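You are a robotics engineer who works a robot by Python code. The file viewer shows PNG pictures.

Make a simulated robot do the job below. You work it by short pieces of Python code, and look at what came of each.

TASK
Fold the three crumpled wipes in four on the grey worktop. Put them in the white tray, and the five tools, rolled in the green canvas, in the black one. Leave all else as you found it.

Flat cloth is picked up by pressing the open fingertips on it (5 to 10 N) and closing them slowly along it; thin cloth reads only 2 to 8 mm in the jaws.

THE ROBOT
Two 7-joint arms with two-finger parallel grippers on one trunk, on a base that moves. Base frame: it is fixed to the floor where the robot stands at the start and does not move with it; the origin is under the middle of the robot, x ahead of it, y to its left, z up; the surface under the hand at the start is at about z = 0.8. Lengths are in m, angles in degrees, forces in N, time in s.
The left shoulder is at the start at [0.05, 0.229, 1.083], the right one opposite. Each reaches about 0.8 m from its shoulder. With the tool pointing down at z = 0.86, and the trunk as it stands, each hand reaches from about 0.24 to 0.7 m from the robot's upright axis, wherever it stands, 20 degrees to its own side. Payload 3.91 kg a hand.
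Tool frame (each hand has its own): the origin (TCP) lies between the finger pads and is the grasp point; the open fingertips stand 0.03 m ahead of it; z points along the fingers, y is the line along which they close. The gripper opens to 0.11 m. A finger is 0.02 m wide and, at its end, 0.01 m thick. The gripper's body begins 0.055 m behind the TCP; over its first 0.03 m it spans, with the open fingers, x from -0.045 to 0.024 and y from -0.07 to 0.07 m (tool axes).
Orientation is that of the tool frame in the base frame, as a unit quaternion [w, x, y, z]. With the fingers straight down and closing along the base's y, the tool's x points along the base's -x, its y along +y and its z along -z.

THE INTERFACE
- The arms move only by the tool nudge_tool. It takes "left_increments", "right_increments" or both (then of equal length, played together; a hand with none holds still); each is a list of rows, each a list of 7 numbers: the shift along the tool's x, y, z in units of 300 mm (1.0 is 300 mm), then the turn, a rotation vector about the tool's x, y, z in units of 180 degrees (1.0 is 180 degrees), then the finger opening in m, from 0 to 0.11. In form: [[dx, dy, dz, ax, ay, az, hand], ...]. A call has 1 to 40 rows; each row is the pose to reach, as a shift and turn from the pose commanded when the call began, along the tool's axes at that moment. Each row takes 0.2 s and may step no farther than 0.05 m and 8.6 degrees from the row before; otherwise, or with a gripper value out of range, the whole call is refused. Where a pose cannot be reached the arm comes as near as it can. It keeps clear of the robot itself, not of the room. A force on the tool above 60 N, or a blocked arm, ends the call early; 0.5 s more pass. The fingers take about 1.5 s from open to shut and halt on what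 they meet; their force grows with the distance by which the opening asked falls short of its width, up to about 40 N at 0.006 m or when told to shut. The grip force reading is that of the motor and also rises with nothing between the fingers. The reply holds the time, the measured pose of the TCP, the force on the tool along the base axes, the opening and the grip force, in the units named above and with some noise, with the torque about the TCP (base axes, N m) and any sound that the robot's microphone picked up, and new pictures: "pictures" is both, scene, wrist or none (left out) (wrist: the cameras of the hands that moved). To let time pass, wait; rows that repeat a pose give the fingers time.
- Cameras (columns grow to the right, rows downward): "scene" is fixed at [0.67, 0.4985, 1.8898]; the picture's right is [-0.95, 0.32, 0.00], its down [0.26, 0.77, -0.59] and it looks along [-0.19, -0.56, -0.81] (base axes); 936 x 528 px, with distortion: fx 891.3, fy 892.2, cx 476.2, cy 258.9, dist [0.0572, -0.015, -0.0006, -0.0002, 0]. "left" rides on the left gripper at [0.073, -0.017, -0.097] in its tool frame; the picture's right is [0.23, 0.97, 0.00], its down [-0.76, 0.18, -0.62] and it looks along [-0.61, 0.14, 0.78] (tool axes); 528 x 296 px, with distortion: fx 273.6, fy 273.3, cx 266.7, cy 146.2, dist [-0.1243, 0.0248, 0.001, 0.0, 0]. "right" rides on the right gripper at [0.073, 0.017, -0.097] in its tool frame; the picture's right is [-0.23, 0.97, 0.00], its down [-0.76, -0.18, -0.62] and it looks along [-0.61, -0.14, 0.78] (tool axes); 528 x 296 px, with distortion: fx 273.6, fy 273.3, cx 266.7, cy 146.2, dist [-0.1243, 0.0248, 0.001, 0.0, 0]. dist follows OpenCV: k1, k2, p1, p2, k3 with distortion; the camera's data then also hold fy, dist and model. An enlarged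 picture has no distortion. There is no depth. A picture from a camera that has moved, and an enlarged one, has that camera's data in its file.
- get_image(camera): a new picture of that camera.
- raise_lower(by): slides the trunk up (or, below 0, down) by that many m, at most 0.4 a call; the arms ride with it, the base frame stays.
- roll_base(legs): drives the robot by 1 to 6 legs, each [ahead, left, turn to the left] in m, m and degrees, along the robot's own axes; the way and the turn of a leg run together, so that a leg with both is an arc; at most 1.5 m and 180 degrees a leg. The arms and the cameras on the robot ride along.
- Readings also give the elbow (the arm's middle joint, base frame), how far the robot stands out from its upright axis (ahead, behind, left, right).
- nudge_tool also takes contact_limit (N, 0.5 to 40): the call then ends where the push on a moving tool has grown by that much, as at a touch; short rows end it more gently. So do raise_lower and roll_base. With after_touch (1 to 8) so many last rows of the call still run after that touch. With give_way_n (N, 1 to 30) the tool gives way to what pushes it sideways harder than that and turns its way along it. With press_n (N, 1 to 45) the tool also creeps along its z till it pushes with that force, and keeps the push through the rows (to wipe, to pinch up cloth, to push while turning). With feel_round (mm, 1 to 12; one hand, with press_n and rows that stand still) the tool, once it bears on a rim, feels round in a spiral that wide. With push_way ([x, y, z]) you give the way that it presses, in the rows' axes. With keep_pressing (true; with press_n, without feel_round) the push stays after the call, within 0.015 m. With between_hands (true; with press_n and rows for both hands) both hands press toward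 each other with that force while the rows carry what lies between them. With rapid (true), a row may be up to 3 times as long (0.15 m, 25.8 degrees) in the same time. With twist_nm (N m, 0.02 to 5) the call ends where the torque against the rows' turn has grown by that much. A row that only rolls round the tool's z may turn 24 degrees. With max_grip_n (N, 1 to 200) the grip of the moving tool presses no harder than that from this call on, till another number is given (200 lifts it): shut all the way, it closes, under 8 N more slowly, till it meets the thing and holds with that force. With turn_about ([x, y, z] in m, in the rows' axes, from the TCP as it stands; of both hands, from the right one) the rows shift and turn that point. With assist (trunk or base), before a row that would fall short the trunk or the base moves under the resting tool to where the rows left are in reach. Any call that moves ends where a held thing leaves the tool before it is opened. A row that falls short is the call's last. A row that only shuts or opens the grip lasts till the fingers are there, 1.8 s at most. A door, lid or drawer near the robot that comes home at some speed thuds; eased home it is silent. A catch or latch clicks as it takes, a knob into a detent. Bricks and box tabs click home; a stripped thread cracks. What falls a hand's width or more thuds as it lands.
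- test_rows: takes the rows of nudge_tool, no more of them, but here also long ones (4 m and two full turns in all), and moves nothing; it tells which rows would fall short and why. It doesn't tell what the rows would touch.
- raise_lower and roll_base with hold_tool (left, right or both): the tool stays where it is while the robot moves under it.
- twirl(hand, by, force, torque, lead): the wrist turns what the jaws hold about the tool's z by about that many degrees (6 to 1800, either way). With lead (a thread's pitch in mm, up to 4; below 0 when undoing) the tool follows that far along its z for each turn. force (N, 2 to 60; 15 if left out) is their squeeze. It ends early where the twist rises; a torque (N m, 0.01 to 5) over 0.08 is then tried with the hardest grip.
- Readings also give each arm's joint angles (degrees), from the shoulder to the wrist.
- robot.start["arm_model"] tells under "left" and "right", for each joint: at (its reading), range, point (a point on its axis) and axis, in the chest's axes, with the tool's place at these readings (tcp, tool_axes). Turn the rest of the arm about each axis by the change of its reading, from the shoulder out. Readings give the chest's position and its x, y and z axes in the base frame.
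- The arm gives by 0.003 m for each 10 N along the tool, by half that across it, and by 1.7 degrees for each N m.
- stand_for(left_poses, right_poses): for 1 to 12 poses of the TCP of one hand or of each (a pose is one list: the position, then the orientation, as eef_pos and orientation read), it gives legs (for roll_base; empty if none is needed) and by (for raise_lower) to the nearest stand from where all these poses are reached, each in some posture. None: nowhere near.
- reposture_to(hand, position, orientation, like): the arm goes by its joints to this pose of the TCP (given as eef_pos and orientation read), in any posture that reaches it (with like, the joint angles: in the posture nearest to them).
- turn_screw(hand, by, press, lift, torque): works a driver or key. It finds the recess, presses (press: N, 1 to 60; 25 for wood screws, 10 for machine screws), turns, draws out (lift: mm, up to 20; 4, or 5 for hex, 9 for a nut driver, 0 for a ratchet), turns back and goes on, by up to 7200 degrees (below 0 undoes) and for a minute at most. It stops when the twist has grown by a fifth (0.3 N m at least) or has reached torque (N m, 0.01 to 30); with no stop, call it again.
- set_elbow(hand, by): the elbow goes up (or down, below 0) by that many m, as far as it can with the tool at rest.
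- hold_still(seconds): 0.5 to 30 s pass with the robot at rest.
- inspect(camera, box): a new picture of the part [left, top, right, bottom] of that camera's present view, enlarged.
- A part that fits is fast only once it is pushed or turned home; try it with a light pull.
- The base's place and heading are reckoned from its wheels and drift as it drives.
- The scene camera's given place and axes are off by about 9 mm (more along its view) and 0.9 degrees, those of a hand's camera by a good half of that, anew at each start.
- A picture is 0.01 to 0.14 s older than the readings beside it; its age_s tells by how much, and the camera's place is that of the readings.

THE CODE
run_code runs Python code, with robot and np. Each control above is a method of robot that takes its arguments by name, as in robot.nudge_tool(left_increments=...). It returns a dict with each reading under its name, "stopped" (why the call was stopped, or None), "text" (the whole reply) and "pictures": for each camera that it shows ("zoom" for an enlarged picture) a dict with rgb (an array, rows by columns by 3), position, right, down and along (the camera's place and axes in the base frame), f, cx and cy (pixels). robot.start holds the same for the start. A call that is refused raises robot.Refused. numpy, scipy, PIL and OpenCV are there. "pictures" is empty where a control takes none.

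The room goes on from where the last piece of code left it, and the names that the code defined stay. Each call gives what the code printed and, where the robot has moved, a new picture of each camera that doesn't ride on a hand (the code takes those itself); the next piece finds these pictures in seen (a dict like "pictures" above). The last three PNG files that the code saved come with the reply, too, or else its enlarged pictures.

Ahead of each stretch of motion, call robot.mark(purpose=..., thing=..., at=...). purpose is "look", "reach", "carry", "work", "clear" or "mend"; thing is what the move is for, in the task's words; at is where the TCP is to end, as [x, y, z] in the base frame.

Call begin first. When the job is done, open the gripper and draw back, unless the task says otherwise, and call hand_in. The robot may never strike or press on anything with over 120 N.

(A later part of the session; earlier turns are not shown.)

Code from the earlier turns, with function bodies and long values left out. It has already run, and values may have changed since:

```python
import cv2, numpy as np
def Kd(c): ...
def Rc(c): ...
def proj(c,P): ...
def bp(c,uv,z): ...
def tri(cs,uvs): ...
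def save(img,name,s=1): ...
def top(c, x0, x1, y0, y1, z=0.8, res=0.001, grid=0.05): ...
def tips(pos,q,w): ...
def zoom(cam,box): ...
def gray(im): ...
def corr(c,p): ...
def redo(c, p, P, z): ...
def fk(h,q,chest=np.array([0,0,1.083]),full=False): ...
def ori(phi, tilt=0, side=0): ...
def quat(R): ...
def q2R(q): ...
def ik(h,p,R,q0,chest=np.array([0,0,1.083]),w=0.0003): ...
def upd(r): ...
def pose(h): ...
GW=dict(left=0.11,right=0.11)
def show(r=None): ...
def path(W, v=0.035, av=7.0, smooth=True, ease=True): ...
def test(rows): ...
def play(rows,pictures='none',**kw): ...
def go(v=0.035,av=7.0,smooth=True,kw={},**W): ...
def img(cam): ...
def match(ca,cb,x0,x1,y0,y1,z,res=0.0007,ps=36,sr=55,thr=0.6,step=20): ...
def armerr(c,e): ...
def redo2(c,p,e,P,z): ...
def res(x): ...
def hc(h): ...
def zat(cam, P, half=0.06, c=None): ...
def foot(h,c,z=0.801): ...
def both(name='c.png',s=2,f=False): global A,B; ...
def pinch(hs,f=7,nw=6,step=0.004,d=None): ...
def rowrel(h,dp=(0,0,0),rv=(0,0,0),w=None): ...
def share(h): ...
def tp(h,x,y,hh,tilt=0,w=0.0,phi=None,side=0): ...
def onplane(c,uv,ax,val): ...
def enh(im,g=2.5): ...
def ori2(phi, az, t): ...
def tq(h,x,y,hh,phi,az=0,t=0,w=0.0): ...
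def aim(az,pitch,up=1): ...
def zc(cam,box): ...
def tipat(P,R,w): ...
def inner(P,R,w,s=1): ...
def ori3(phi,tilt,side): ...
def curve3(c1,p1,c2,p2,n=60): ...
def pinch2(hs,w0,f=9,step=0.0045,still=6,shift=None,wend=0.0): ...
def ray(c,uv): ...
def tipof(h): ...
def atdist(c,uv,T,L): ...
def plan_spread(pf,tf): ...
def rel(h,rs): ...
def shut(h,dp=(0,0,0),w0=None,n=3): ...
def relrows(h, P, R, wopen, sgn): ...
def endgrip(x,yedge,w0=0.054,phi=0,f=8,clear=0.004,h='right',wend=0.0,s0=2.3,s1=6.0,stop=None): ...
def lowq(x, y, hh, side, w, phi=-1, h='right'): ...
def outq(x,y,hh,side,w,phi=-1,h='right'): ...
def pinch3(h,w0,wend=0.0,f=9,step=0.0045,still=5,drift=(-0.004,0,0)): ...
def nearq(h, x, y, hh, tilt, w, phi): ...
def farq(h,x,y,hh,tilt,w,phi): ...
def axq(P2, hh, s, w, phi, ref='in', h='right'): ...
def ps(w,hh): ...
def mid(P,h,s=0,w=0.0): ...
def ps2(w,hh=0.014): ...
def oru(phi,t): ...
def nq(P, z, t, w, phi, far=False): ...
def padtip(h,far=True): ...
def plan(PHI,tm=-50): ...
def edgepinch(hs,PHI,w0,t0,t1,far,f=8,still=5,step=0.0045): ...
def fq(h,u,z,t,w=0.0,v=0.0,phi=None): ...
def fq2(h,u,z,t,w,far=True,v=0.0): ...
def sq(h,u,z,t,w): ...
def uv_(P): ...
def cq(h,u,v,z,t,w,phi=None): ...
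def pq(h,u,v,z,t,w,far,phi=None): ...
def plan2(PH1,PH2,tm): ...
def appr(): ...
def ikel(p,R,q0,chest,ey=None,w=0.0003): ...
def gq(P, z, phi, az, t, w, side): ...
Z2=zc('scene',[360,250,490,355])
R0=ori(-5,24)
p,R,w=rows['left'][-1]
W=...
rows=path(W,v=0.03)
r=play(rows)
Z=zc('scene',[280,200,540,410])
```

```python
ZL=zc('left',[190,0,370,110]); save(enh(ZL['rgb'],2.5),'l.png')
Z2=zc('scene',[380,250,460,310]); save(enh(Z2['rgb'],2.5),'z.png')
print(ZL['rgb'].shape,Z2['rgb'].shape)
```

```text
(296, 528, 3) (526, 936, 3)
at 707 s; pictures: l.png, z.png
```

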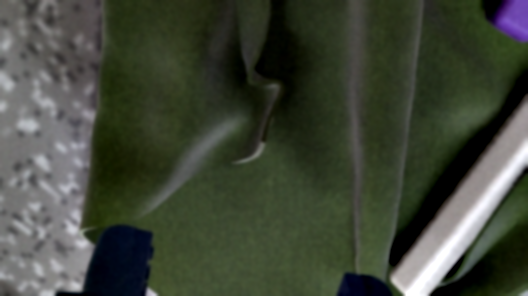

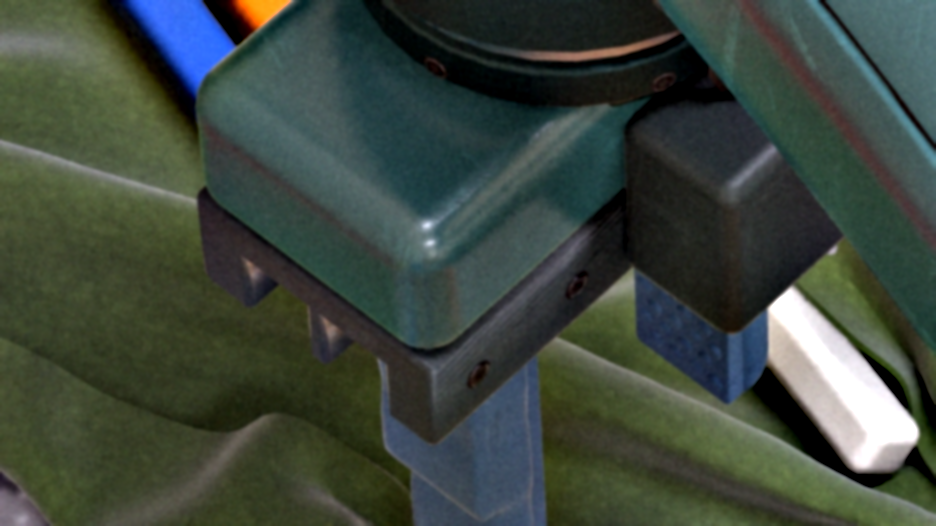

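```python
for z in (0.802,0.808,0.815):
    print(z,[bp(ZL,uv,z)[0][:2].round(4) for uv in [(278,88),(262,150),(235,162),(240,122),(145,212),(85,232),(358,150),(405,150),(250,75)]])
A=hc('left'); save(top(A,0.42,0.60,-0.26,-0.08,z=0.805,res=0.00025,grid=0.02),'t.png')
Z=zc('scene',[280,200,540,410]); save(top(Z,0.42,0.60,-0.26,-0.08,z=0.805,res=0.00025,grid=0.02),'t2.png')
```

```text
0.802 [array([ 0.5019, -0.1881]), array([ 0.494 , -0.1743]), array([ 0.497 , -0.1671]), array([ 0.5032, -0.1756]), array([ 0.5059, -0.1397]), array([ 0.5147, -0.1233]), array([ 0.4753, -0.1914]), array([ 0.4662, -0.1998]), array([ 0.5091, -0.1856])]
0.808 [array([ 0.5033, -0.1891]), array([ 0.4957, -0.1757]), array([ 0.4986, -0.1688]), array([ 0.5046, -0.177 ]), array([ 0.5072, -0.1423]), array([ 0.5157, -0.1264]), array([ 0.4777, -0.1922]), array([ 0.4688, -0.2003]), array([ 0.5103, -0.1866])]
0.815 [array([ 0.505 , -0.1902]), array([ 0.4976, -0.1774]), array([ 0.5005, -0.1707]), array([ 0.5062, -0.1786]), array([ 0.5087, -0.1453]), array([ 0.5169, -0.1301]), array([ 0.4804, -0.1932]), array([ 0.4719, -0.201 ]), array([ 0.5117, -0.1879])]
at 707 s; pictures: t.png, t2.png
```

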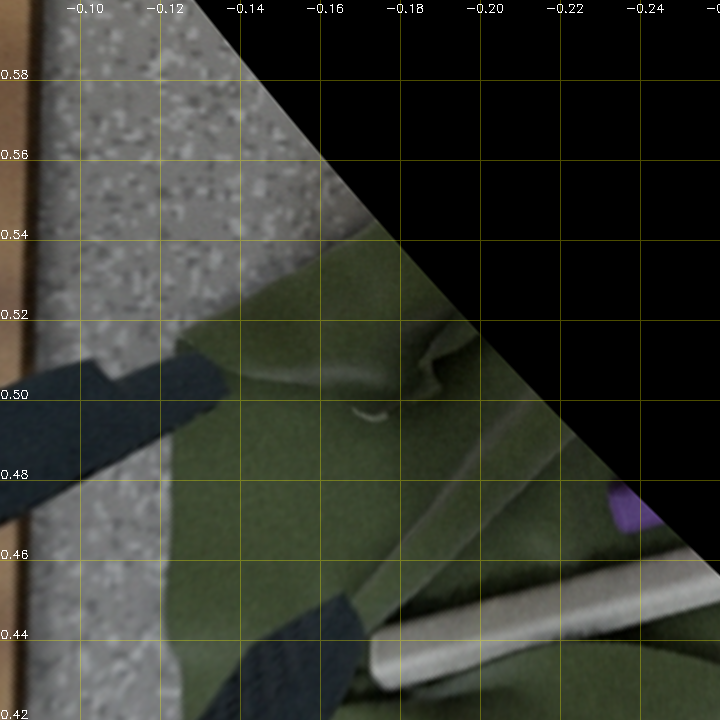

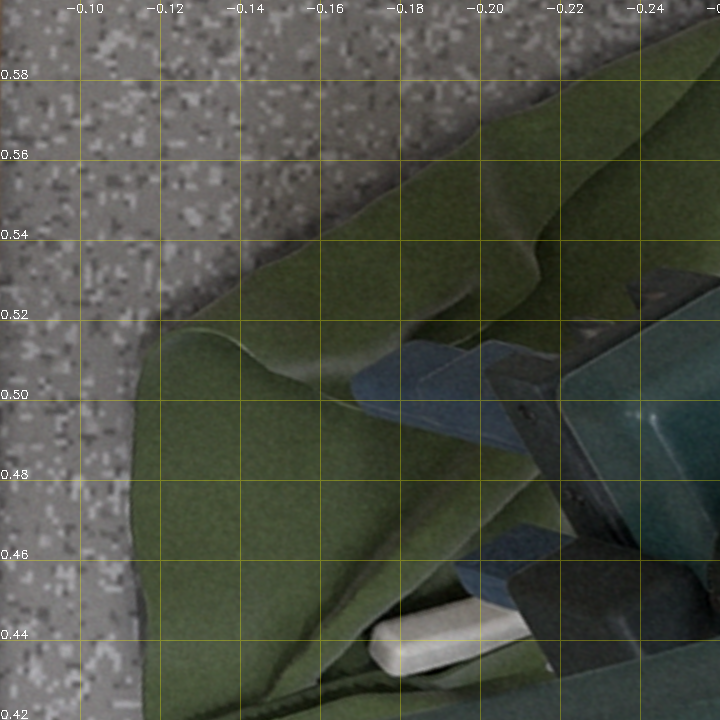

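```python
robot.mark(purpose='mend',thing='green canvas: pinch far-left corner',at=[0.507,-0.175,0.833])
R0=ori(-68,0)
W={'left':[tipat([0.506,-0.173,0.828],R0,0.037),tipat([0.507,-0.175,0.8035],R0,0.036)]}
rows=path(W,v=0.016); print(test(rows)); r=play(rows); show(r)
ZL=zc('left',[170,20,390,144]); save(enh(ZL['rgb'],2.5),'l.png',2)
Z2=zc('scene',[360,250,490,355]); save(enh(Z2['rgb'],2.0),'z.png')
```

```text
every row is in reach
TXT ["left joints allow a turn about the tool's z of: [180.0, -170.0]"]
left [ 0.5074 -0.1761  0.8331] z [ 0.  0. -1.] phi -68 w 0.0357 gf 0.0 F [0.0, 0.8, 0.2] elb [0.411, 0.1061, 1.0559] q [84.1, 24.8, -94.3, 99.0, -96.5, 84.3, 7.0]
right [ 0.6509 -0.3483  0.8465] z [-0.1   0.   -0.99] phi 105 w 0.0017 gf 37.4 F [-0.1, 0.5, 0.1] elb [0.4259, -0.517, 1.0841] q [90.2, 13.4, -102.7, 52.7, -78.4, 84.7, -66.9]
t 708.2 base [0.0719, -0.2358, -0.3] out [0.65, 0.3, 0.4, 0.35] chest [0.0712, -0.2333, 1.0875]
at 708 s; pictures: scene, l.png, z.png
```

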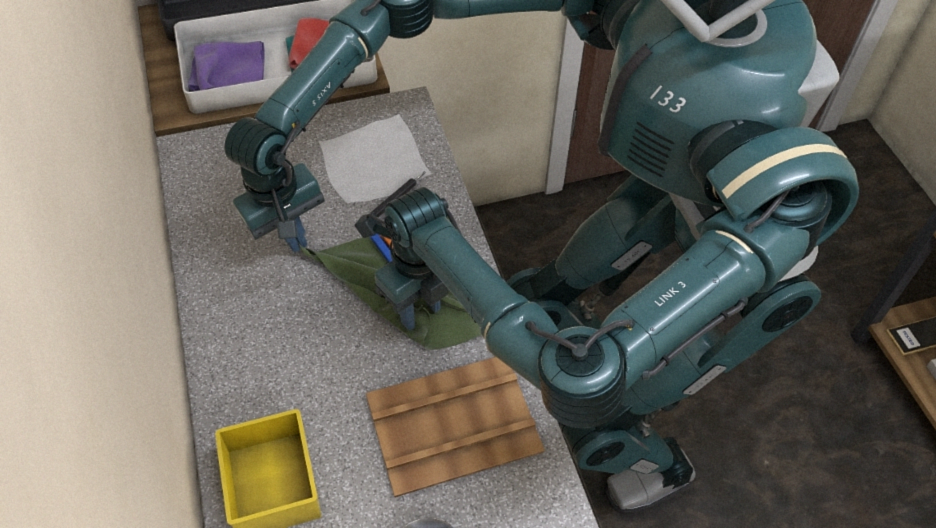

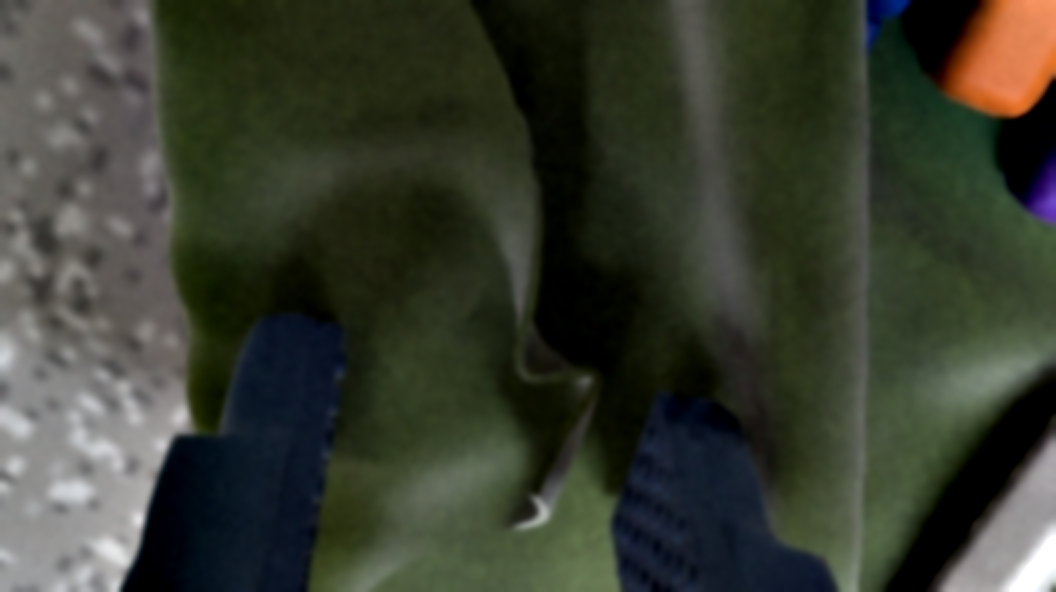

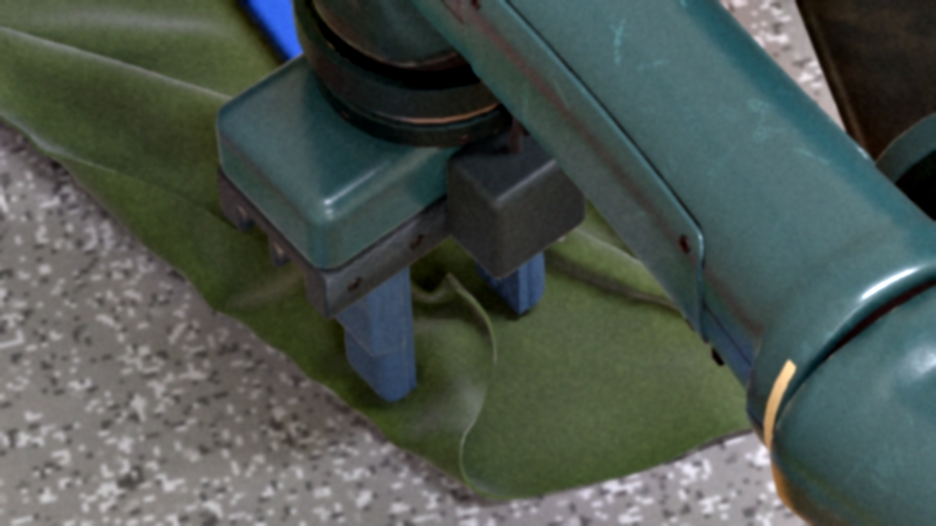

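```python
rows=[rowrel('left',dp=(0,0,-0.0005),w=w) for w in (0.031,0.026,0.021,0.016,0.011,0.006,0.0,0.0)]
r=upd(robot.nudge_tool(left_increments=rows,pictures='none',max_grip_n=35)); GW['left']=0.0; show(r)
ZL=zc('left',[170,20,390,144]); save(enh(ZL['rgb'],2.5),'l.png',2)
Z2=zc('scene',[360,250,490,355]); save(enh(Z2['rgb'],2.0),'z.png')
```

```text
TXT ["left joints allow a turn about the tool's z of: [180.0, -170.0]"]
left [ 0.5079 -0.1756  0.8339] z [ 0.  0. -1.] phi -68 w 0.0026 gf 40.4 F [0.2, 0.6, 0.4] elb [0.4111, 0.107, 1.0562] q [84.1, 24.9, -94.3, 99.1, -96.5, 84.3, 7.0]
right [ 0.6509 -0.3482  0.8465] z [-0.1   0.   -0.99] phi 105 w 0.0017 gf 36.8 F [0.0, 0.4, 0.0] elb [0.4259, -0.517, 1.0841] q [90.2, 13.4, -102.7, 52.7, -78.4, 84.7, -66.9]
t 711.6 base [0.0719, -0.2358, -0.3] out [0.65, 0.3, 0.4, 0.35] chest [0.0711, -0.2332, 1.0875]
at 712 s; pictures: scene, l.png, z.png
```

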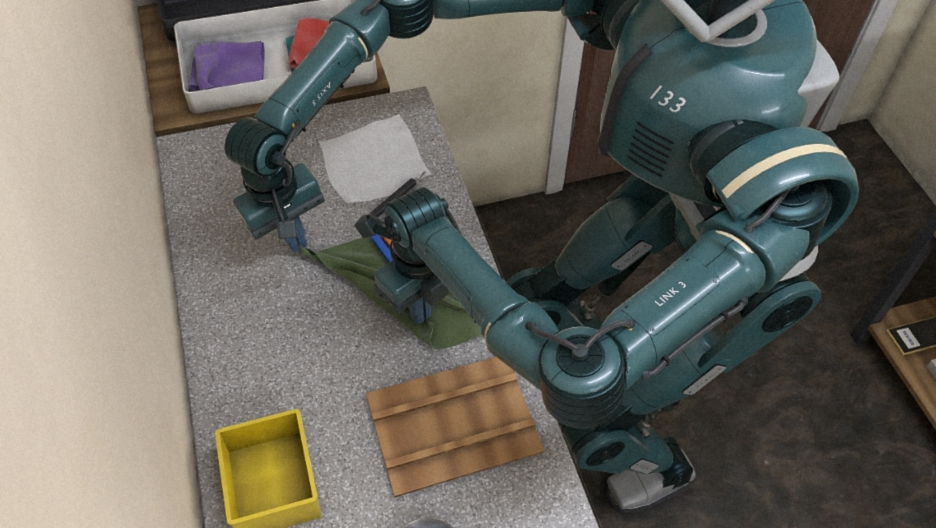

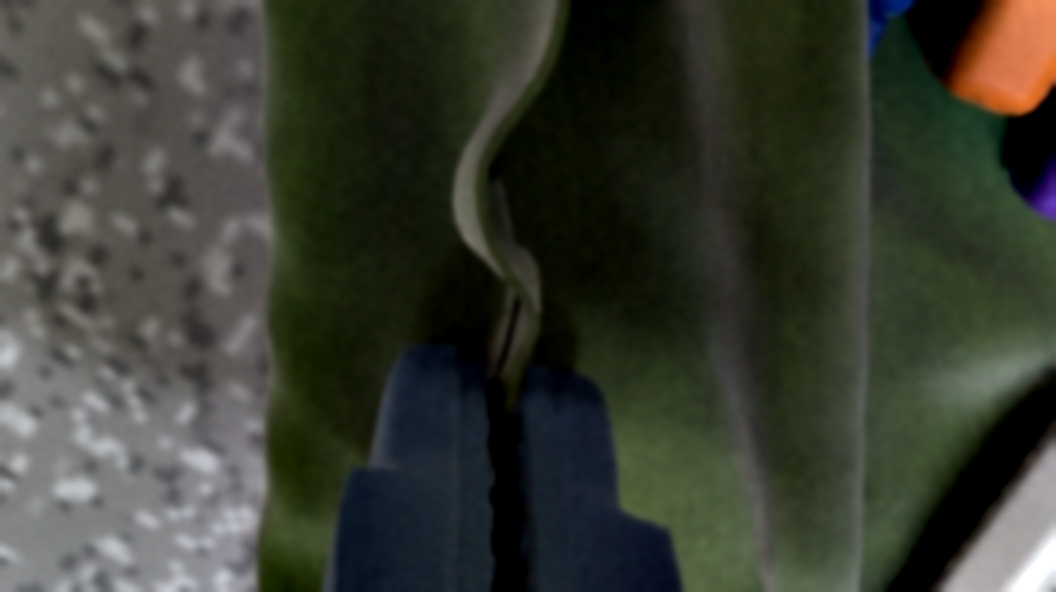

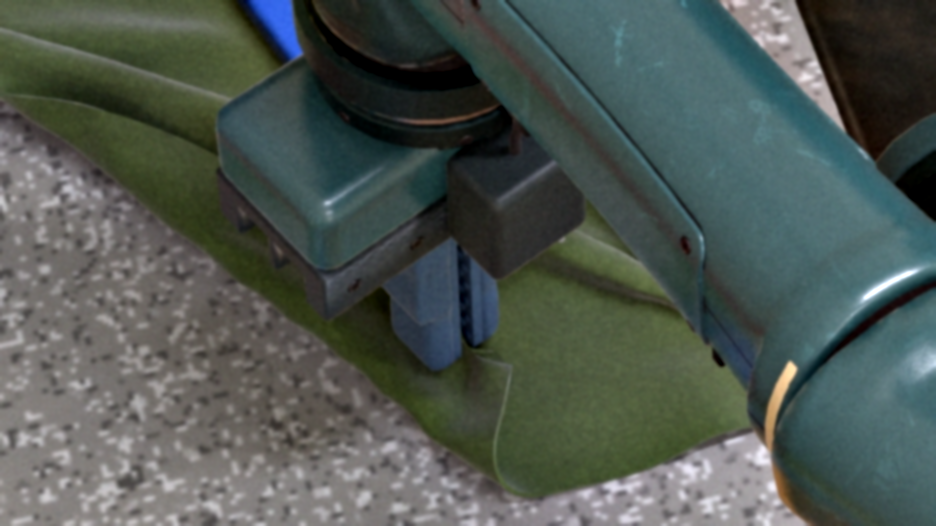

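```python
robot.mark(purpose='mend',thing='green canvas: draw far-left corner out',at=[0.645,-0.125,0.86])
W={'left':[tipat([0.525,-0.165,0.84],ori(-68,-3),0.0),tipat([0.58,-0.142,0.855],ori(-66,-8),0.0),tipat([0.636,-0.128,0.83],ori(-65,-12),0.0)]}
rows=path(W,v=0.018); print(test(rows)); r=play(rows); show(r)
Z=zc('scene',[280,200,540,410]); save(Z['rgb'],'z.png')
both('c.png',2)
save(top(Z,0.36,0.76,-0.5,-0.04,z=0.803,res=0.0005),'t.png')
```

```text
every row is in reach
TXT ["left joints allow a turn about the tool's z of: [140.0, -200.0]"]
left [ 0.6417 -0.1281  0.8587] z [-0.21  0.   -0.98] phi -66 w 0.0026 gf 40.3 F [-0.5, 1.2, 0.0] elb [0.4301, 0.035, 1.0649] q [85.9, 11.2, -90.6, 47.6, -85.0, 95.9, -28.3]
right [ 0.6509 -0.3482  0.8466] z [-0.1   0.   -0.99] phi 105 w 0.0017 gf 36.9 F [-0.1, 0.2, -0.1] elb [0.4259, -0.517, 1.0841] q [90.2, 13.4, -102.7, 52.7, -78.4, 84.7, -66.9]
t 714.3 base [0.0719, -0.2358, -0.3] out [0.67, 0.3, 0.33, 0.35] chest [0.0711, -0.2332, 1.0875]
at 714 s; pictures: scene, z.png, c.png, t.png
```

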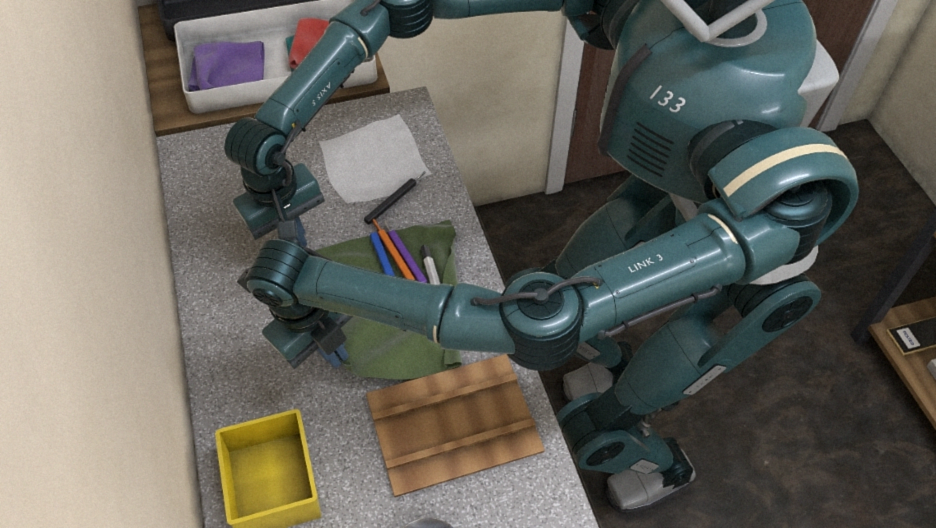

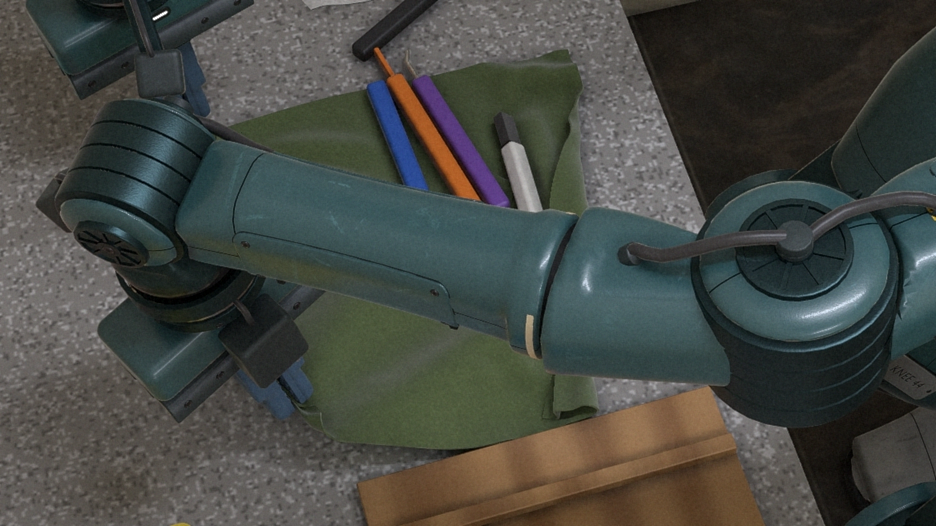

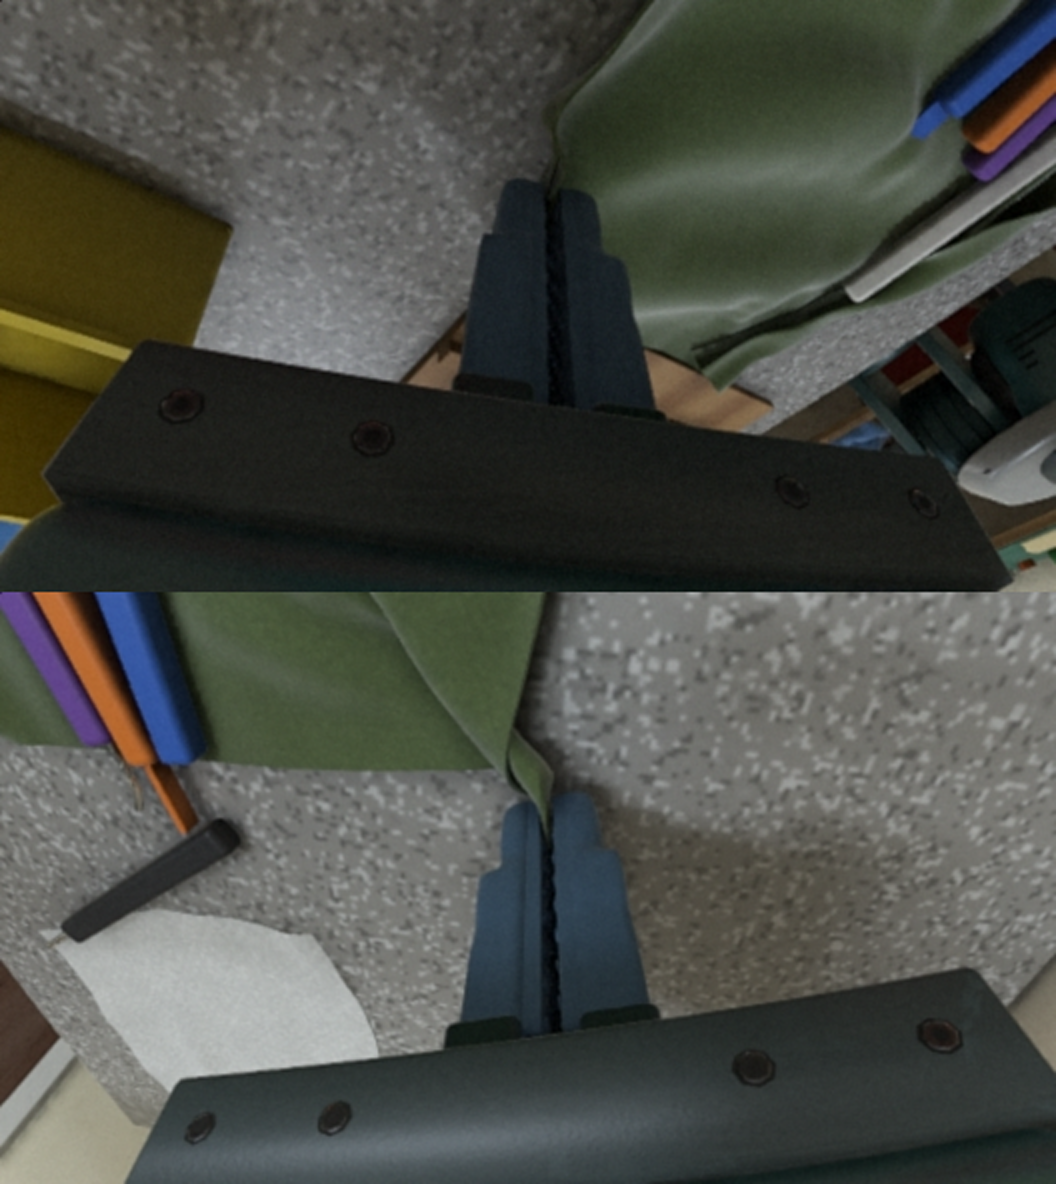

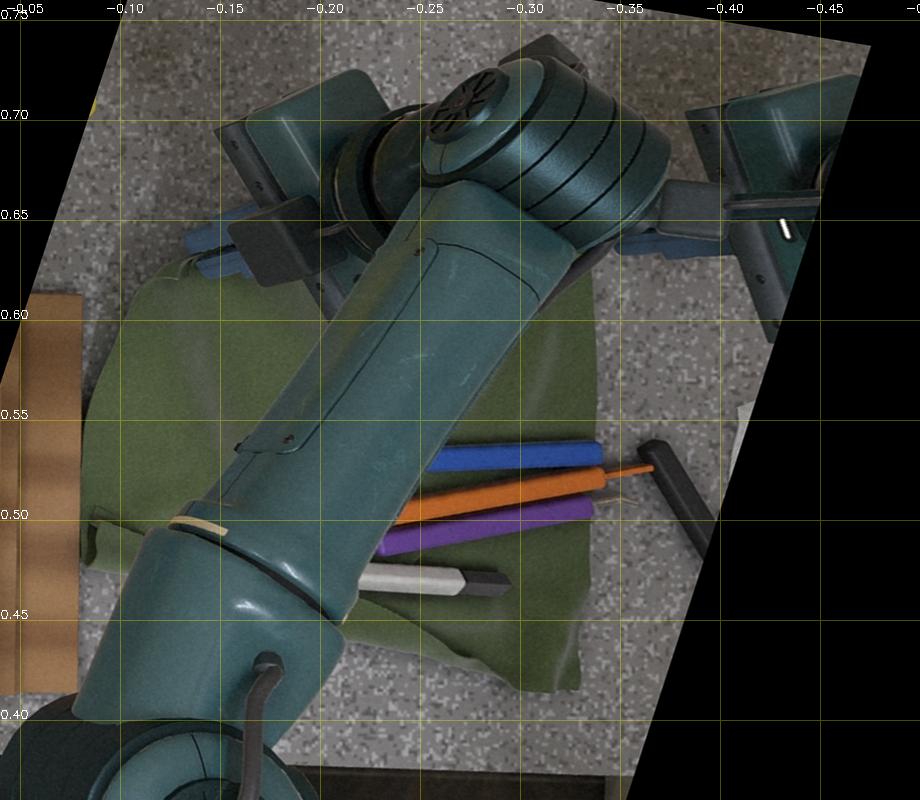

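```python
robot.mark(purpose='mend',thing='green canvas: lay far corners down',at=[0.66,-0.125,0.833])
W={'left':[tipat([0.651,-0.126,0.816],ori(-72,-13),0.0),tipat([0.654,-0.126,0.806],ori(-76,-14),0.0)],
   'right':[tipat([0.652,-0.352,0.814],ori(100,-8),0.0),tipat([0.653,-0.354,0.8095],ori(98,-9),0.0)]}
rows=path(W,v=0.014)
for h in rows:
    p,R,w=rows[h][-1]; rows[h]+=[(p,R,0.026)]
print(test(rows)); r=play(rows); show(r)
robot.mark(purpose='mend',thing='green canvas: go to near-left corner',at=[0.47,-0.10,0.90])
W={'left':[tipat([0.660,-0.122,0.845],ori(-76,-12),0.026),tipat([0.58,-0.11,0.885],ori(-78,0),0.035),tipat([0.485,-0.095,0.868],ori(-80,12),0.04)],
   'right':[tipat([0.660,-0.358,0.848],ori(98,-8),0.026),tipat([0.648,-0.335,0.875],ori(80,-4),0.02),tipat([0.632,-0.29,0.878],ori(55,0),0.012)]}
rows=path(W,v=0.034); print(test(rows)); r=play(rows); show(r)
Z=zc('scene',[280,200,540,410]); save(Z['rgb'],'z.png')
both('c.png',2)
save(top(Z,0.36,0.76,-0.5,-0.04,z=0.803,res=0.0005),'t.png')
```

```text
every row is in reach
TXT ["left joints allow a turn about the tool's z of: [120.0, -220.0]", "right joints allow a turn about the tool's z of: [240.0, -100.0]"]
left [ 0.6615 -0.1262  0.8349] z [-0.24 -0.   -0.97] phi -76 w 0.0258 gf 0.0 F [0.0, 1.2, 0.5] elb [0.4311, -0.0141, 1.053] q [83.6, 2.2, -91.1, 27.6, -85.4, 96.4, -50.1]
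right [ 0.6578 -0.3538  0.8389] z [-0.16  0.   -0.99] phi 98 w 0.0258 gf 0.1 F [-0.3, 0.4, 0.2] elb [0.429, -0.4982, 1.0751] q [88.5, 10.0, -102.6, 43.7, -76.7, 87.7, -65.7]
t 715.7 base [0.0719, -0.2358, -0.3] out [0.69, 0.3, 0.3, 0.33] chest [0.0712, -0.2332, 1.0875]
every row is in reach
TXT ["left joints allow a turn about the tool's z of: [170.0, -170.0]", "right joints allow a turn about the tool's z of: [180.0, -160.0]"]
left [ 0.4785 -0.0947  0.8972] z [ 0.21  0.   -0.98] phi -80 w 0.0397 gf 0.0 F [-0.5, 0.7, -0.4] elb [0.36, 0.1949, 1.0931] q [91.6, 43.9, -92.7, 122.4, -101.8, 85.9, -0.6]
right [ 0.6326 -0.2904  0.9087] z [-0. -0. -1.] phi 55 w 0.0116 gf 0.2 F [0.1, 0.2, 0.1] elb [0.4252, -0.5041, 1.132] q [99.2, 11.1, -104.7, 62.9, -75.9, 82.9, -5.7]
t 718.2 base [0.0719, -0.2358, -0.3] out [0.64, 0.3, 0.49, 0.34] chest [0.0711, -0.2333, 1.0875]
at 718 s; pictures: scene, z.png, c.png, t.png
```

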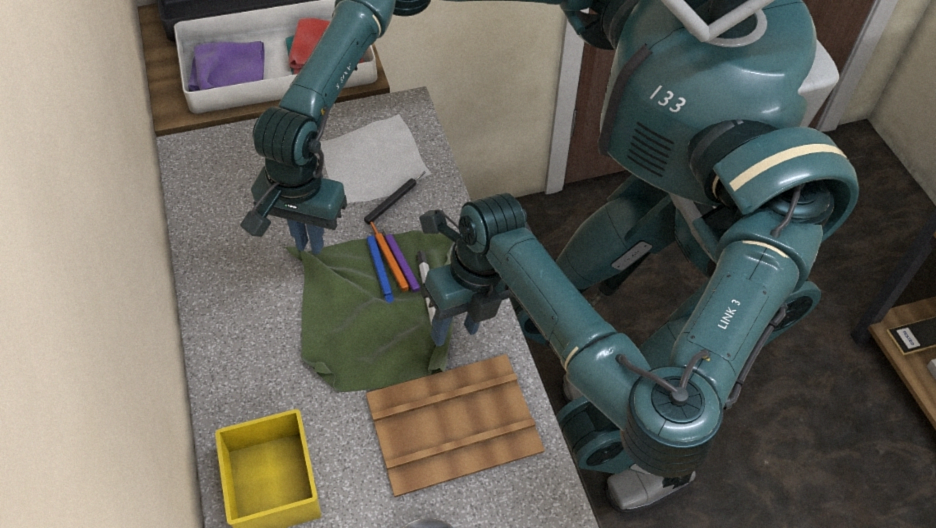

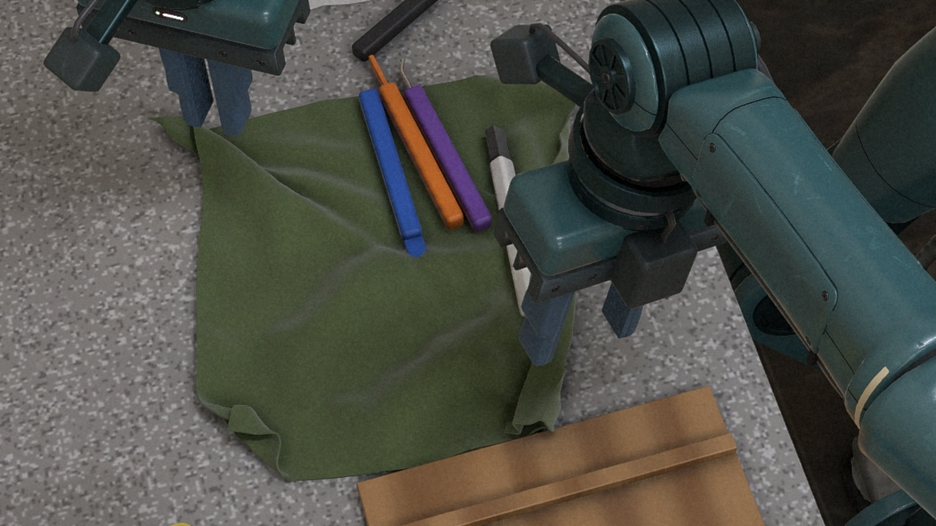

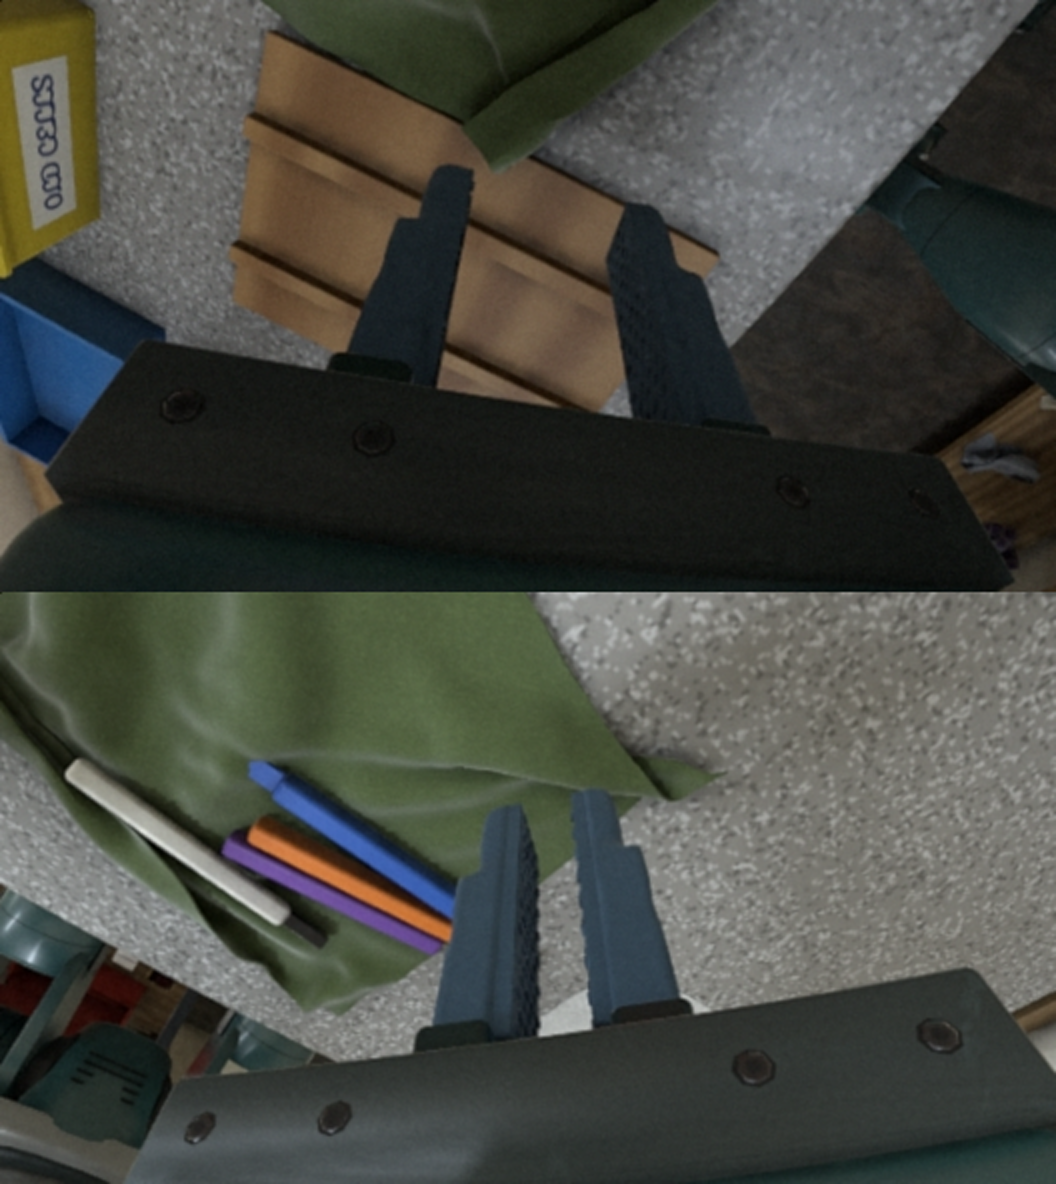

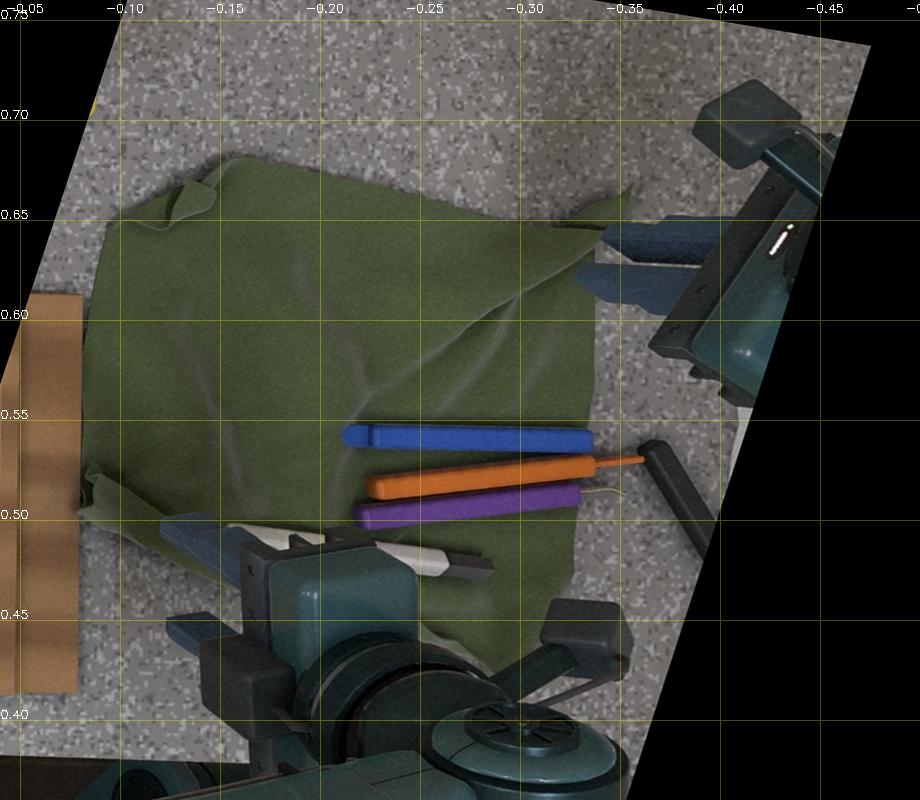

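```python
ZL=zc('left',[190,0,370,101]); save(enh(ZL['rgb'],2.5),'l.png',2)
Z2=zc('scene',[405,340,475,385]); save(enh(Z2['rgb'],2.5),'z.png')
ZR=zc('right',[0,20,200,220]); save(enh(ZR['rgb'],2.0),'r.png',2)
```

```text
at 718 s; pictures: l.png, z.png, r.png
```

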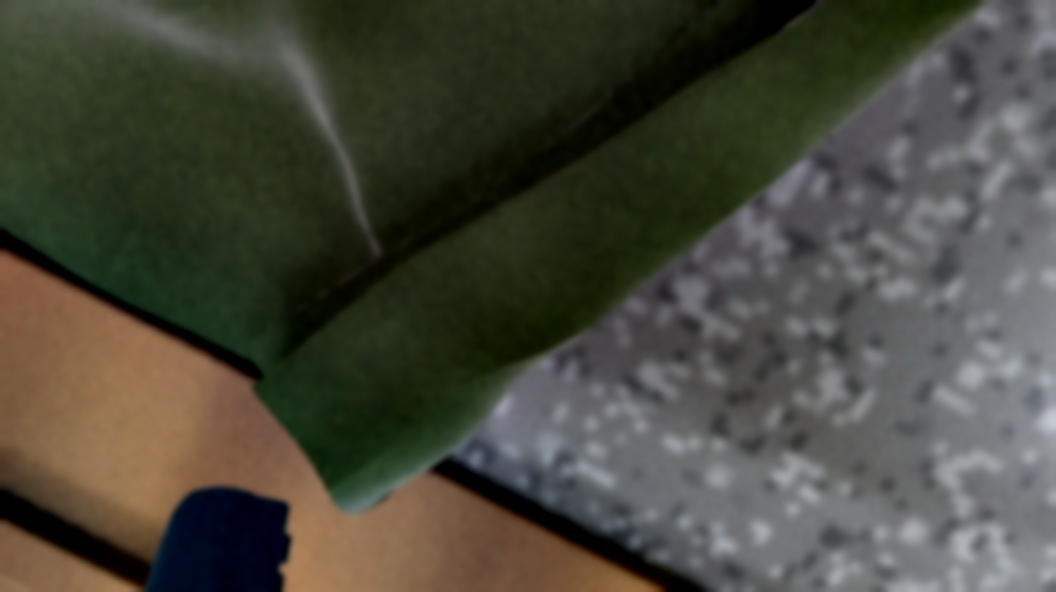

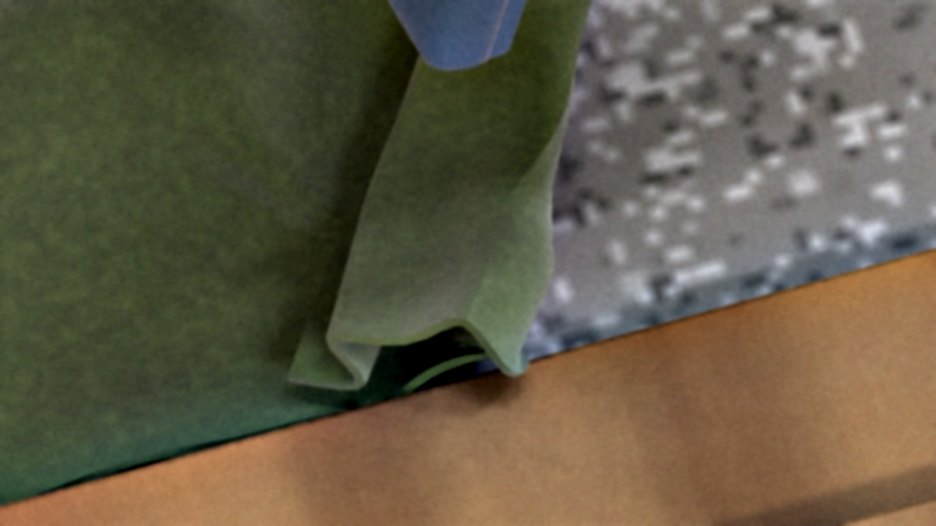

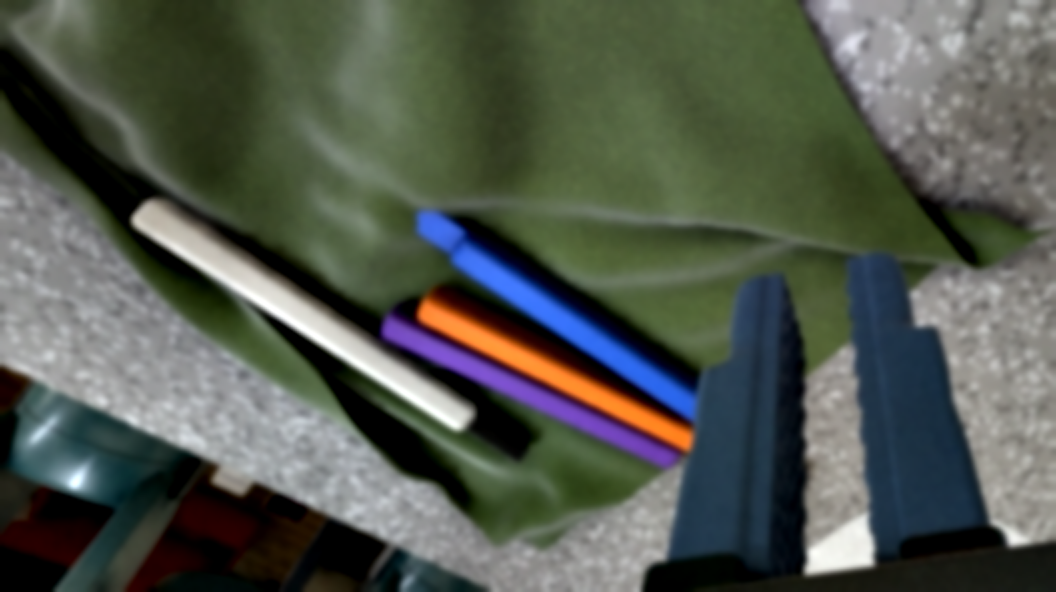

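```python
for a,b in [((258,378),(330,343)),((345,510),(515,372))]:
    print(tri([ZL,Z2],[(a[0]/2,a[1]/2),b]))
for z in (0.803,0.81):
    print(z,'L edge',[bp(ZL,np.array(uv)/2,z)[0][:2].round(4) for uv in [(262,378),(400,262),(600,140),(815,5)]])
    print(z,'L fold',[bp(ZL,np.array(uv)/2,z)[0][:2].round(4) for uv in [(345,510),(530,362),(750,205),(975,10)]])
    print(z,'S edge',[bp(Z2,uv,z)[0][:2].round(4) for uv in [(290,380),(330,340),(365,200),(415,65)]])
    print(z,'S fold',[bp(Z2,uv,z)[0][:2].round(4) for uv in [(520,370),(552,260),(555,170),(588,10)]])
B=hc('right'); save(top(B,0.40,0.60,-0.36,-0.08,z=0.805,res=0.0003,grid=0.02),'t.png')
```

```text
(array([ 0.5235, -0.0852,  0.8095]), [array([-1.9, -1.7]), array([5.7, 0.1])])
(array([ 0.5053, -0.0741,  0.8114]), [array([0.1, 0.1]), array([-0.3,  0. ])])
0.803 L edge [array([ 0.5235, -0.0825]), array([ 0.5116, -0.1053]), array([ 0.4945, -0.1293]), array([ 0.4786, -0.1522])]
0.803 L fold [array([ 0.5061, -0.0701]), array([ 0.4909, -0.1013]), array([ 0.4747, -0.1306]), array([ 0.4625, -0.1589])]
0.803 S edge [array([ 0.529 , -0.0858]), array([ 0.523 , -0.0894]), array([ 0.5137, -0.106 ]), array([ 0.5026, -0.1217])]
0.803 S fold [array([ 0.5033, -0.0787]), array([ 0.4953, -0.0915]), array([ 0.4913, -0.1029]), array([ 0.4809, -0.1225])]
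0.81 L edge [array([ 0.5222, -0.0855]), array([ 0.5108, -0.1075]), array([ 0.4943, -0.1306]), array([ 0.479 , -0.1526])]
0.81 L fold [array([ 0.5054, -0.0735]), array([ 0.4908, -0.1036]), array([ 0.4751, -0.1318]), array([ 0.4634, -0.1591])]
0.81 S edge [array([ 0.5299, -0.082 ]), array([ 0.524 , -0.0856]), array([ 0.5147, -0.1021]), array([ 0.5037, -0.1177])]
0.81 S fold [array([ 0.5044, -0.0749]), array([ 0.4965, -0.0876]), array([ 0.4924, -0.099 ]), array([ 0.4821, -0.1185])]
at 718 s; pictures: t.png
```

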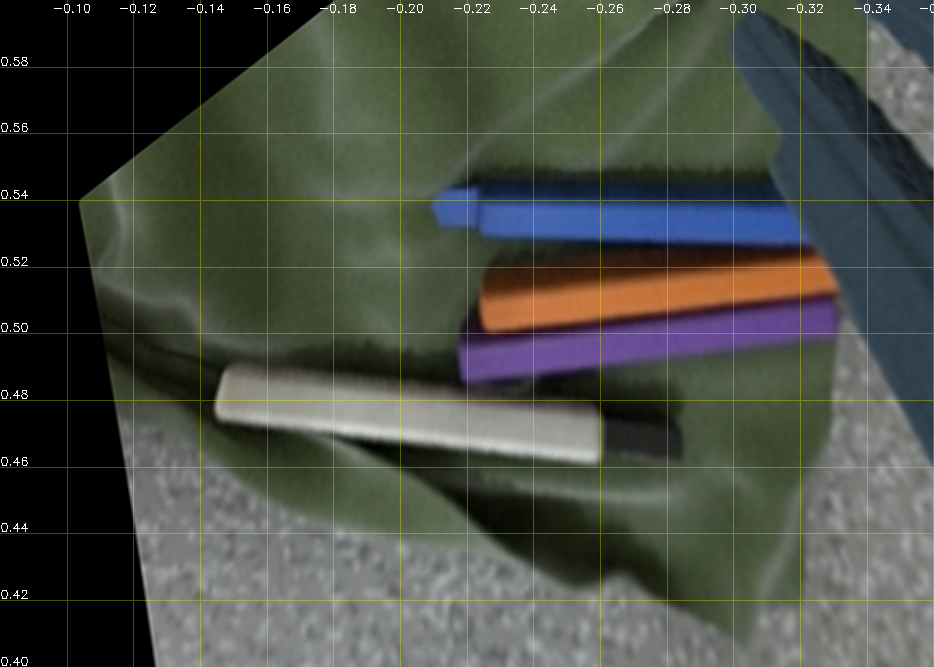

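```python
robot.mark(purpose='mend',thing='green canvas: pinch near-left hem',at=[0.501,-0.112,0.833])
R0=ori(-120,0)
W={'left':[tipat([0.499,-0.109,0.832],ori(-115,2),0.028),tipat([0.5015,-0.1125,0.8035],R0,0.026)]}
rows=path(W,v=0.018); print(test(rows)); r=play(rows); show(r)
ZL=zc('left',[170,70,390,194]); save(enh(ZL['rgb'],2.5),'l.png',2)
Z2=zc('scene',[380,310,490,385]); save(enh(Z2['rgb'],2.0),'z.png')
```

```text
every row is in reach
TXT ["left joints allow a turn about the tool's z of: [120.0, -220.0]"]
left [ 0.5018 -0.1124  0.8336] z [-0. -0. -1.] phi -120 w 0.0258 gf 0.1 F [-0.3, 1.0, 0.2] elb [0.3841, 0.1611, 1.0669] q [86.1, 36.1, -96.9, 105.8, -95.4, 81.9, -49.8]
right [ 0.6326 -0.2906  0.9086] z [-0. -0. -1.] phi 55 w 0.0116 gf 0.1 F [0.0, 0.2, 0.1] elb [0.4252, -0.505, 1.1311] q [99.1, 11.1, -104.7, 62.9, -75.9, 82.9, -5.8]
t 720.5 base [0.0719, -0.2358, -0.3] out [0.64, 0.3, 0.46, 0.34] chest [0.0711, -0.2333, 1.0875]
at 720 s; pictures: scene, l.png, z.png
```

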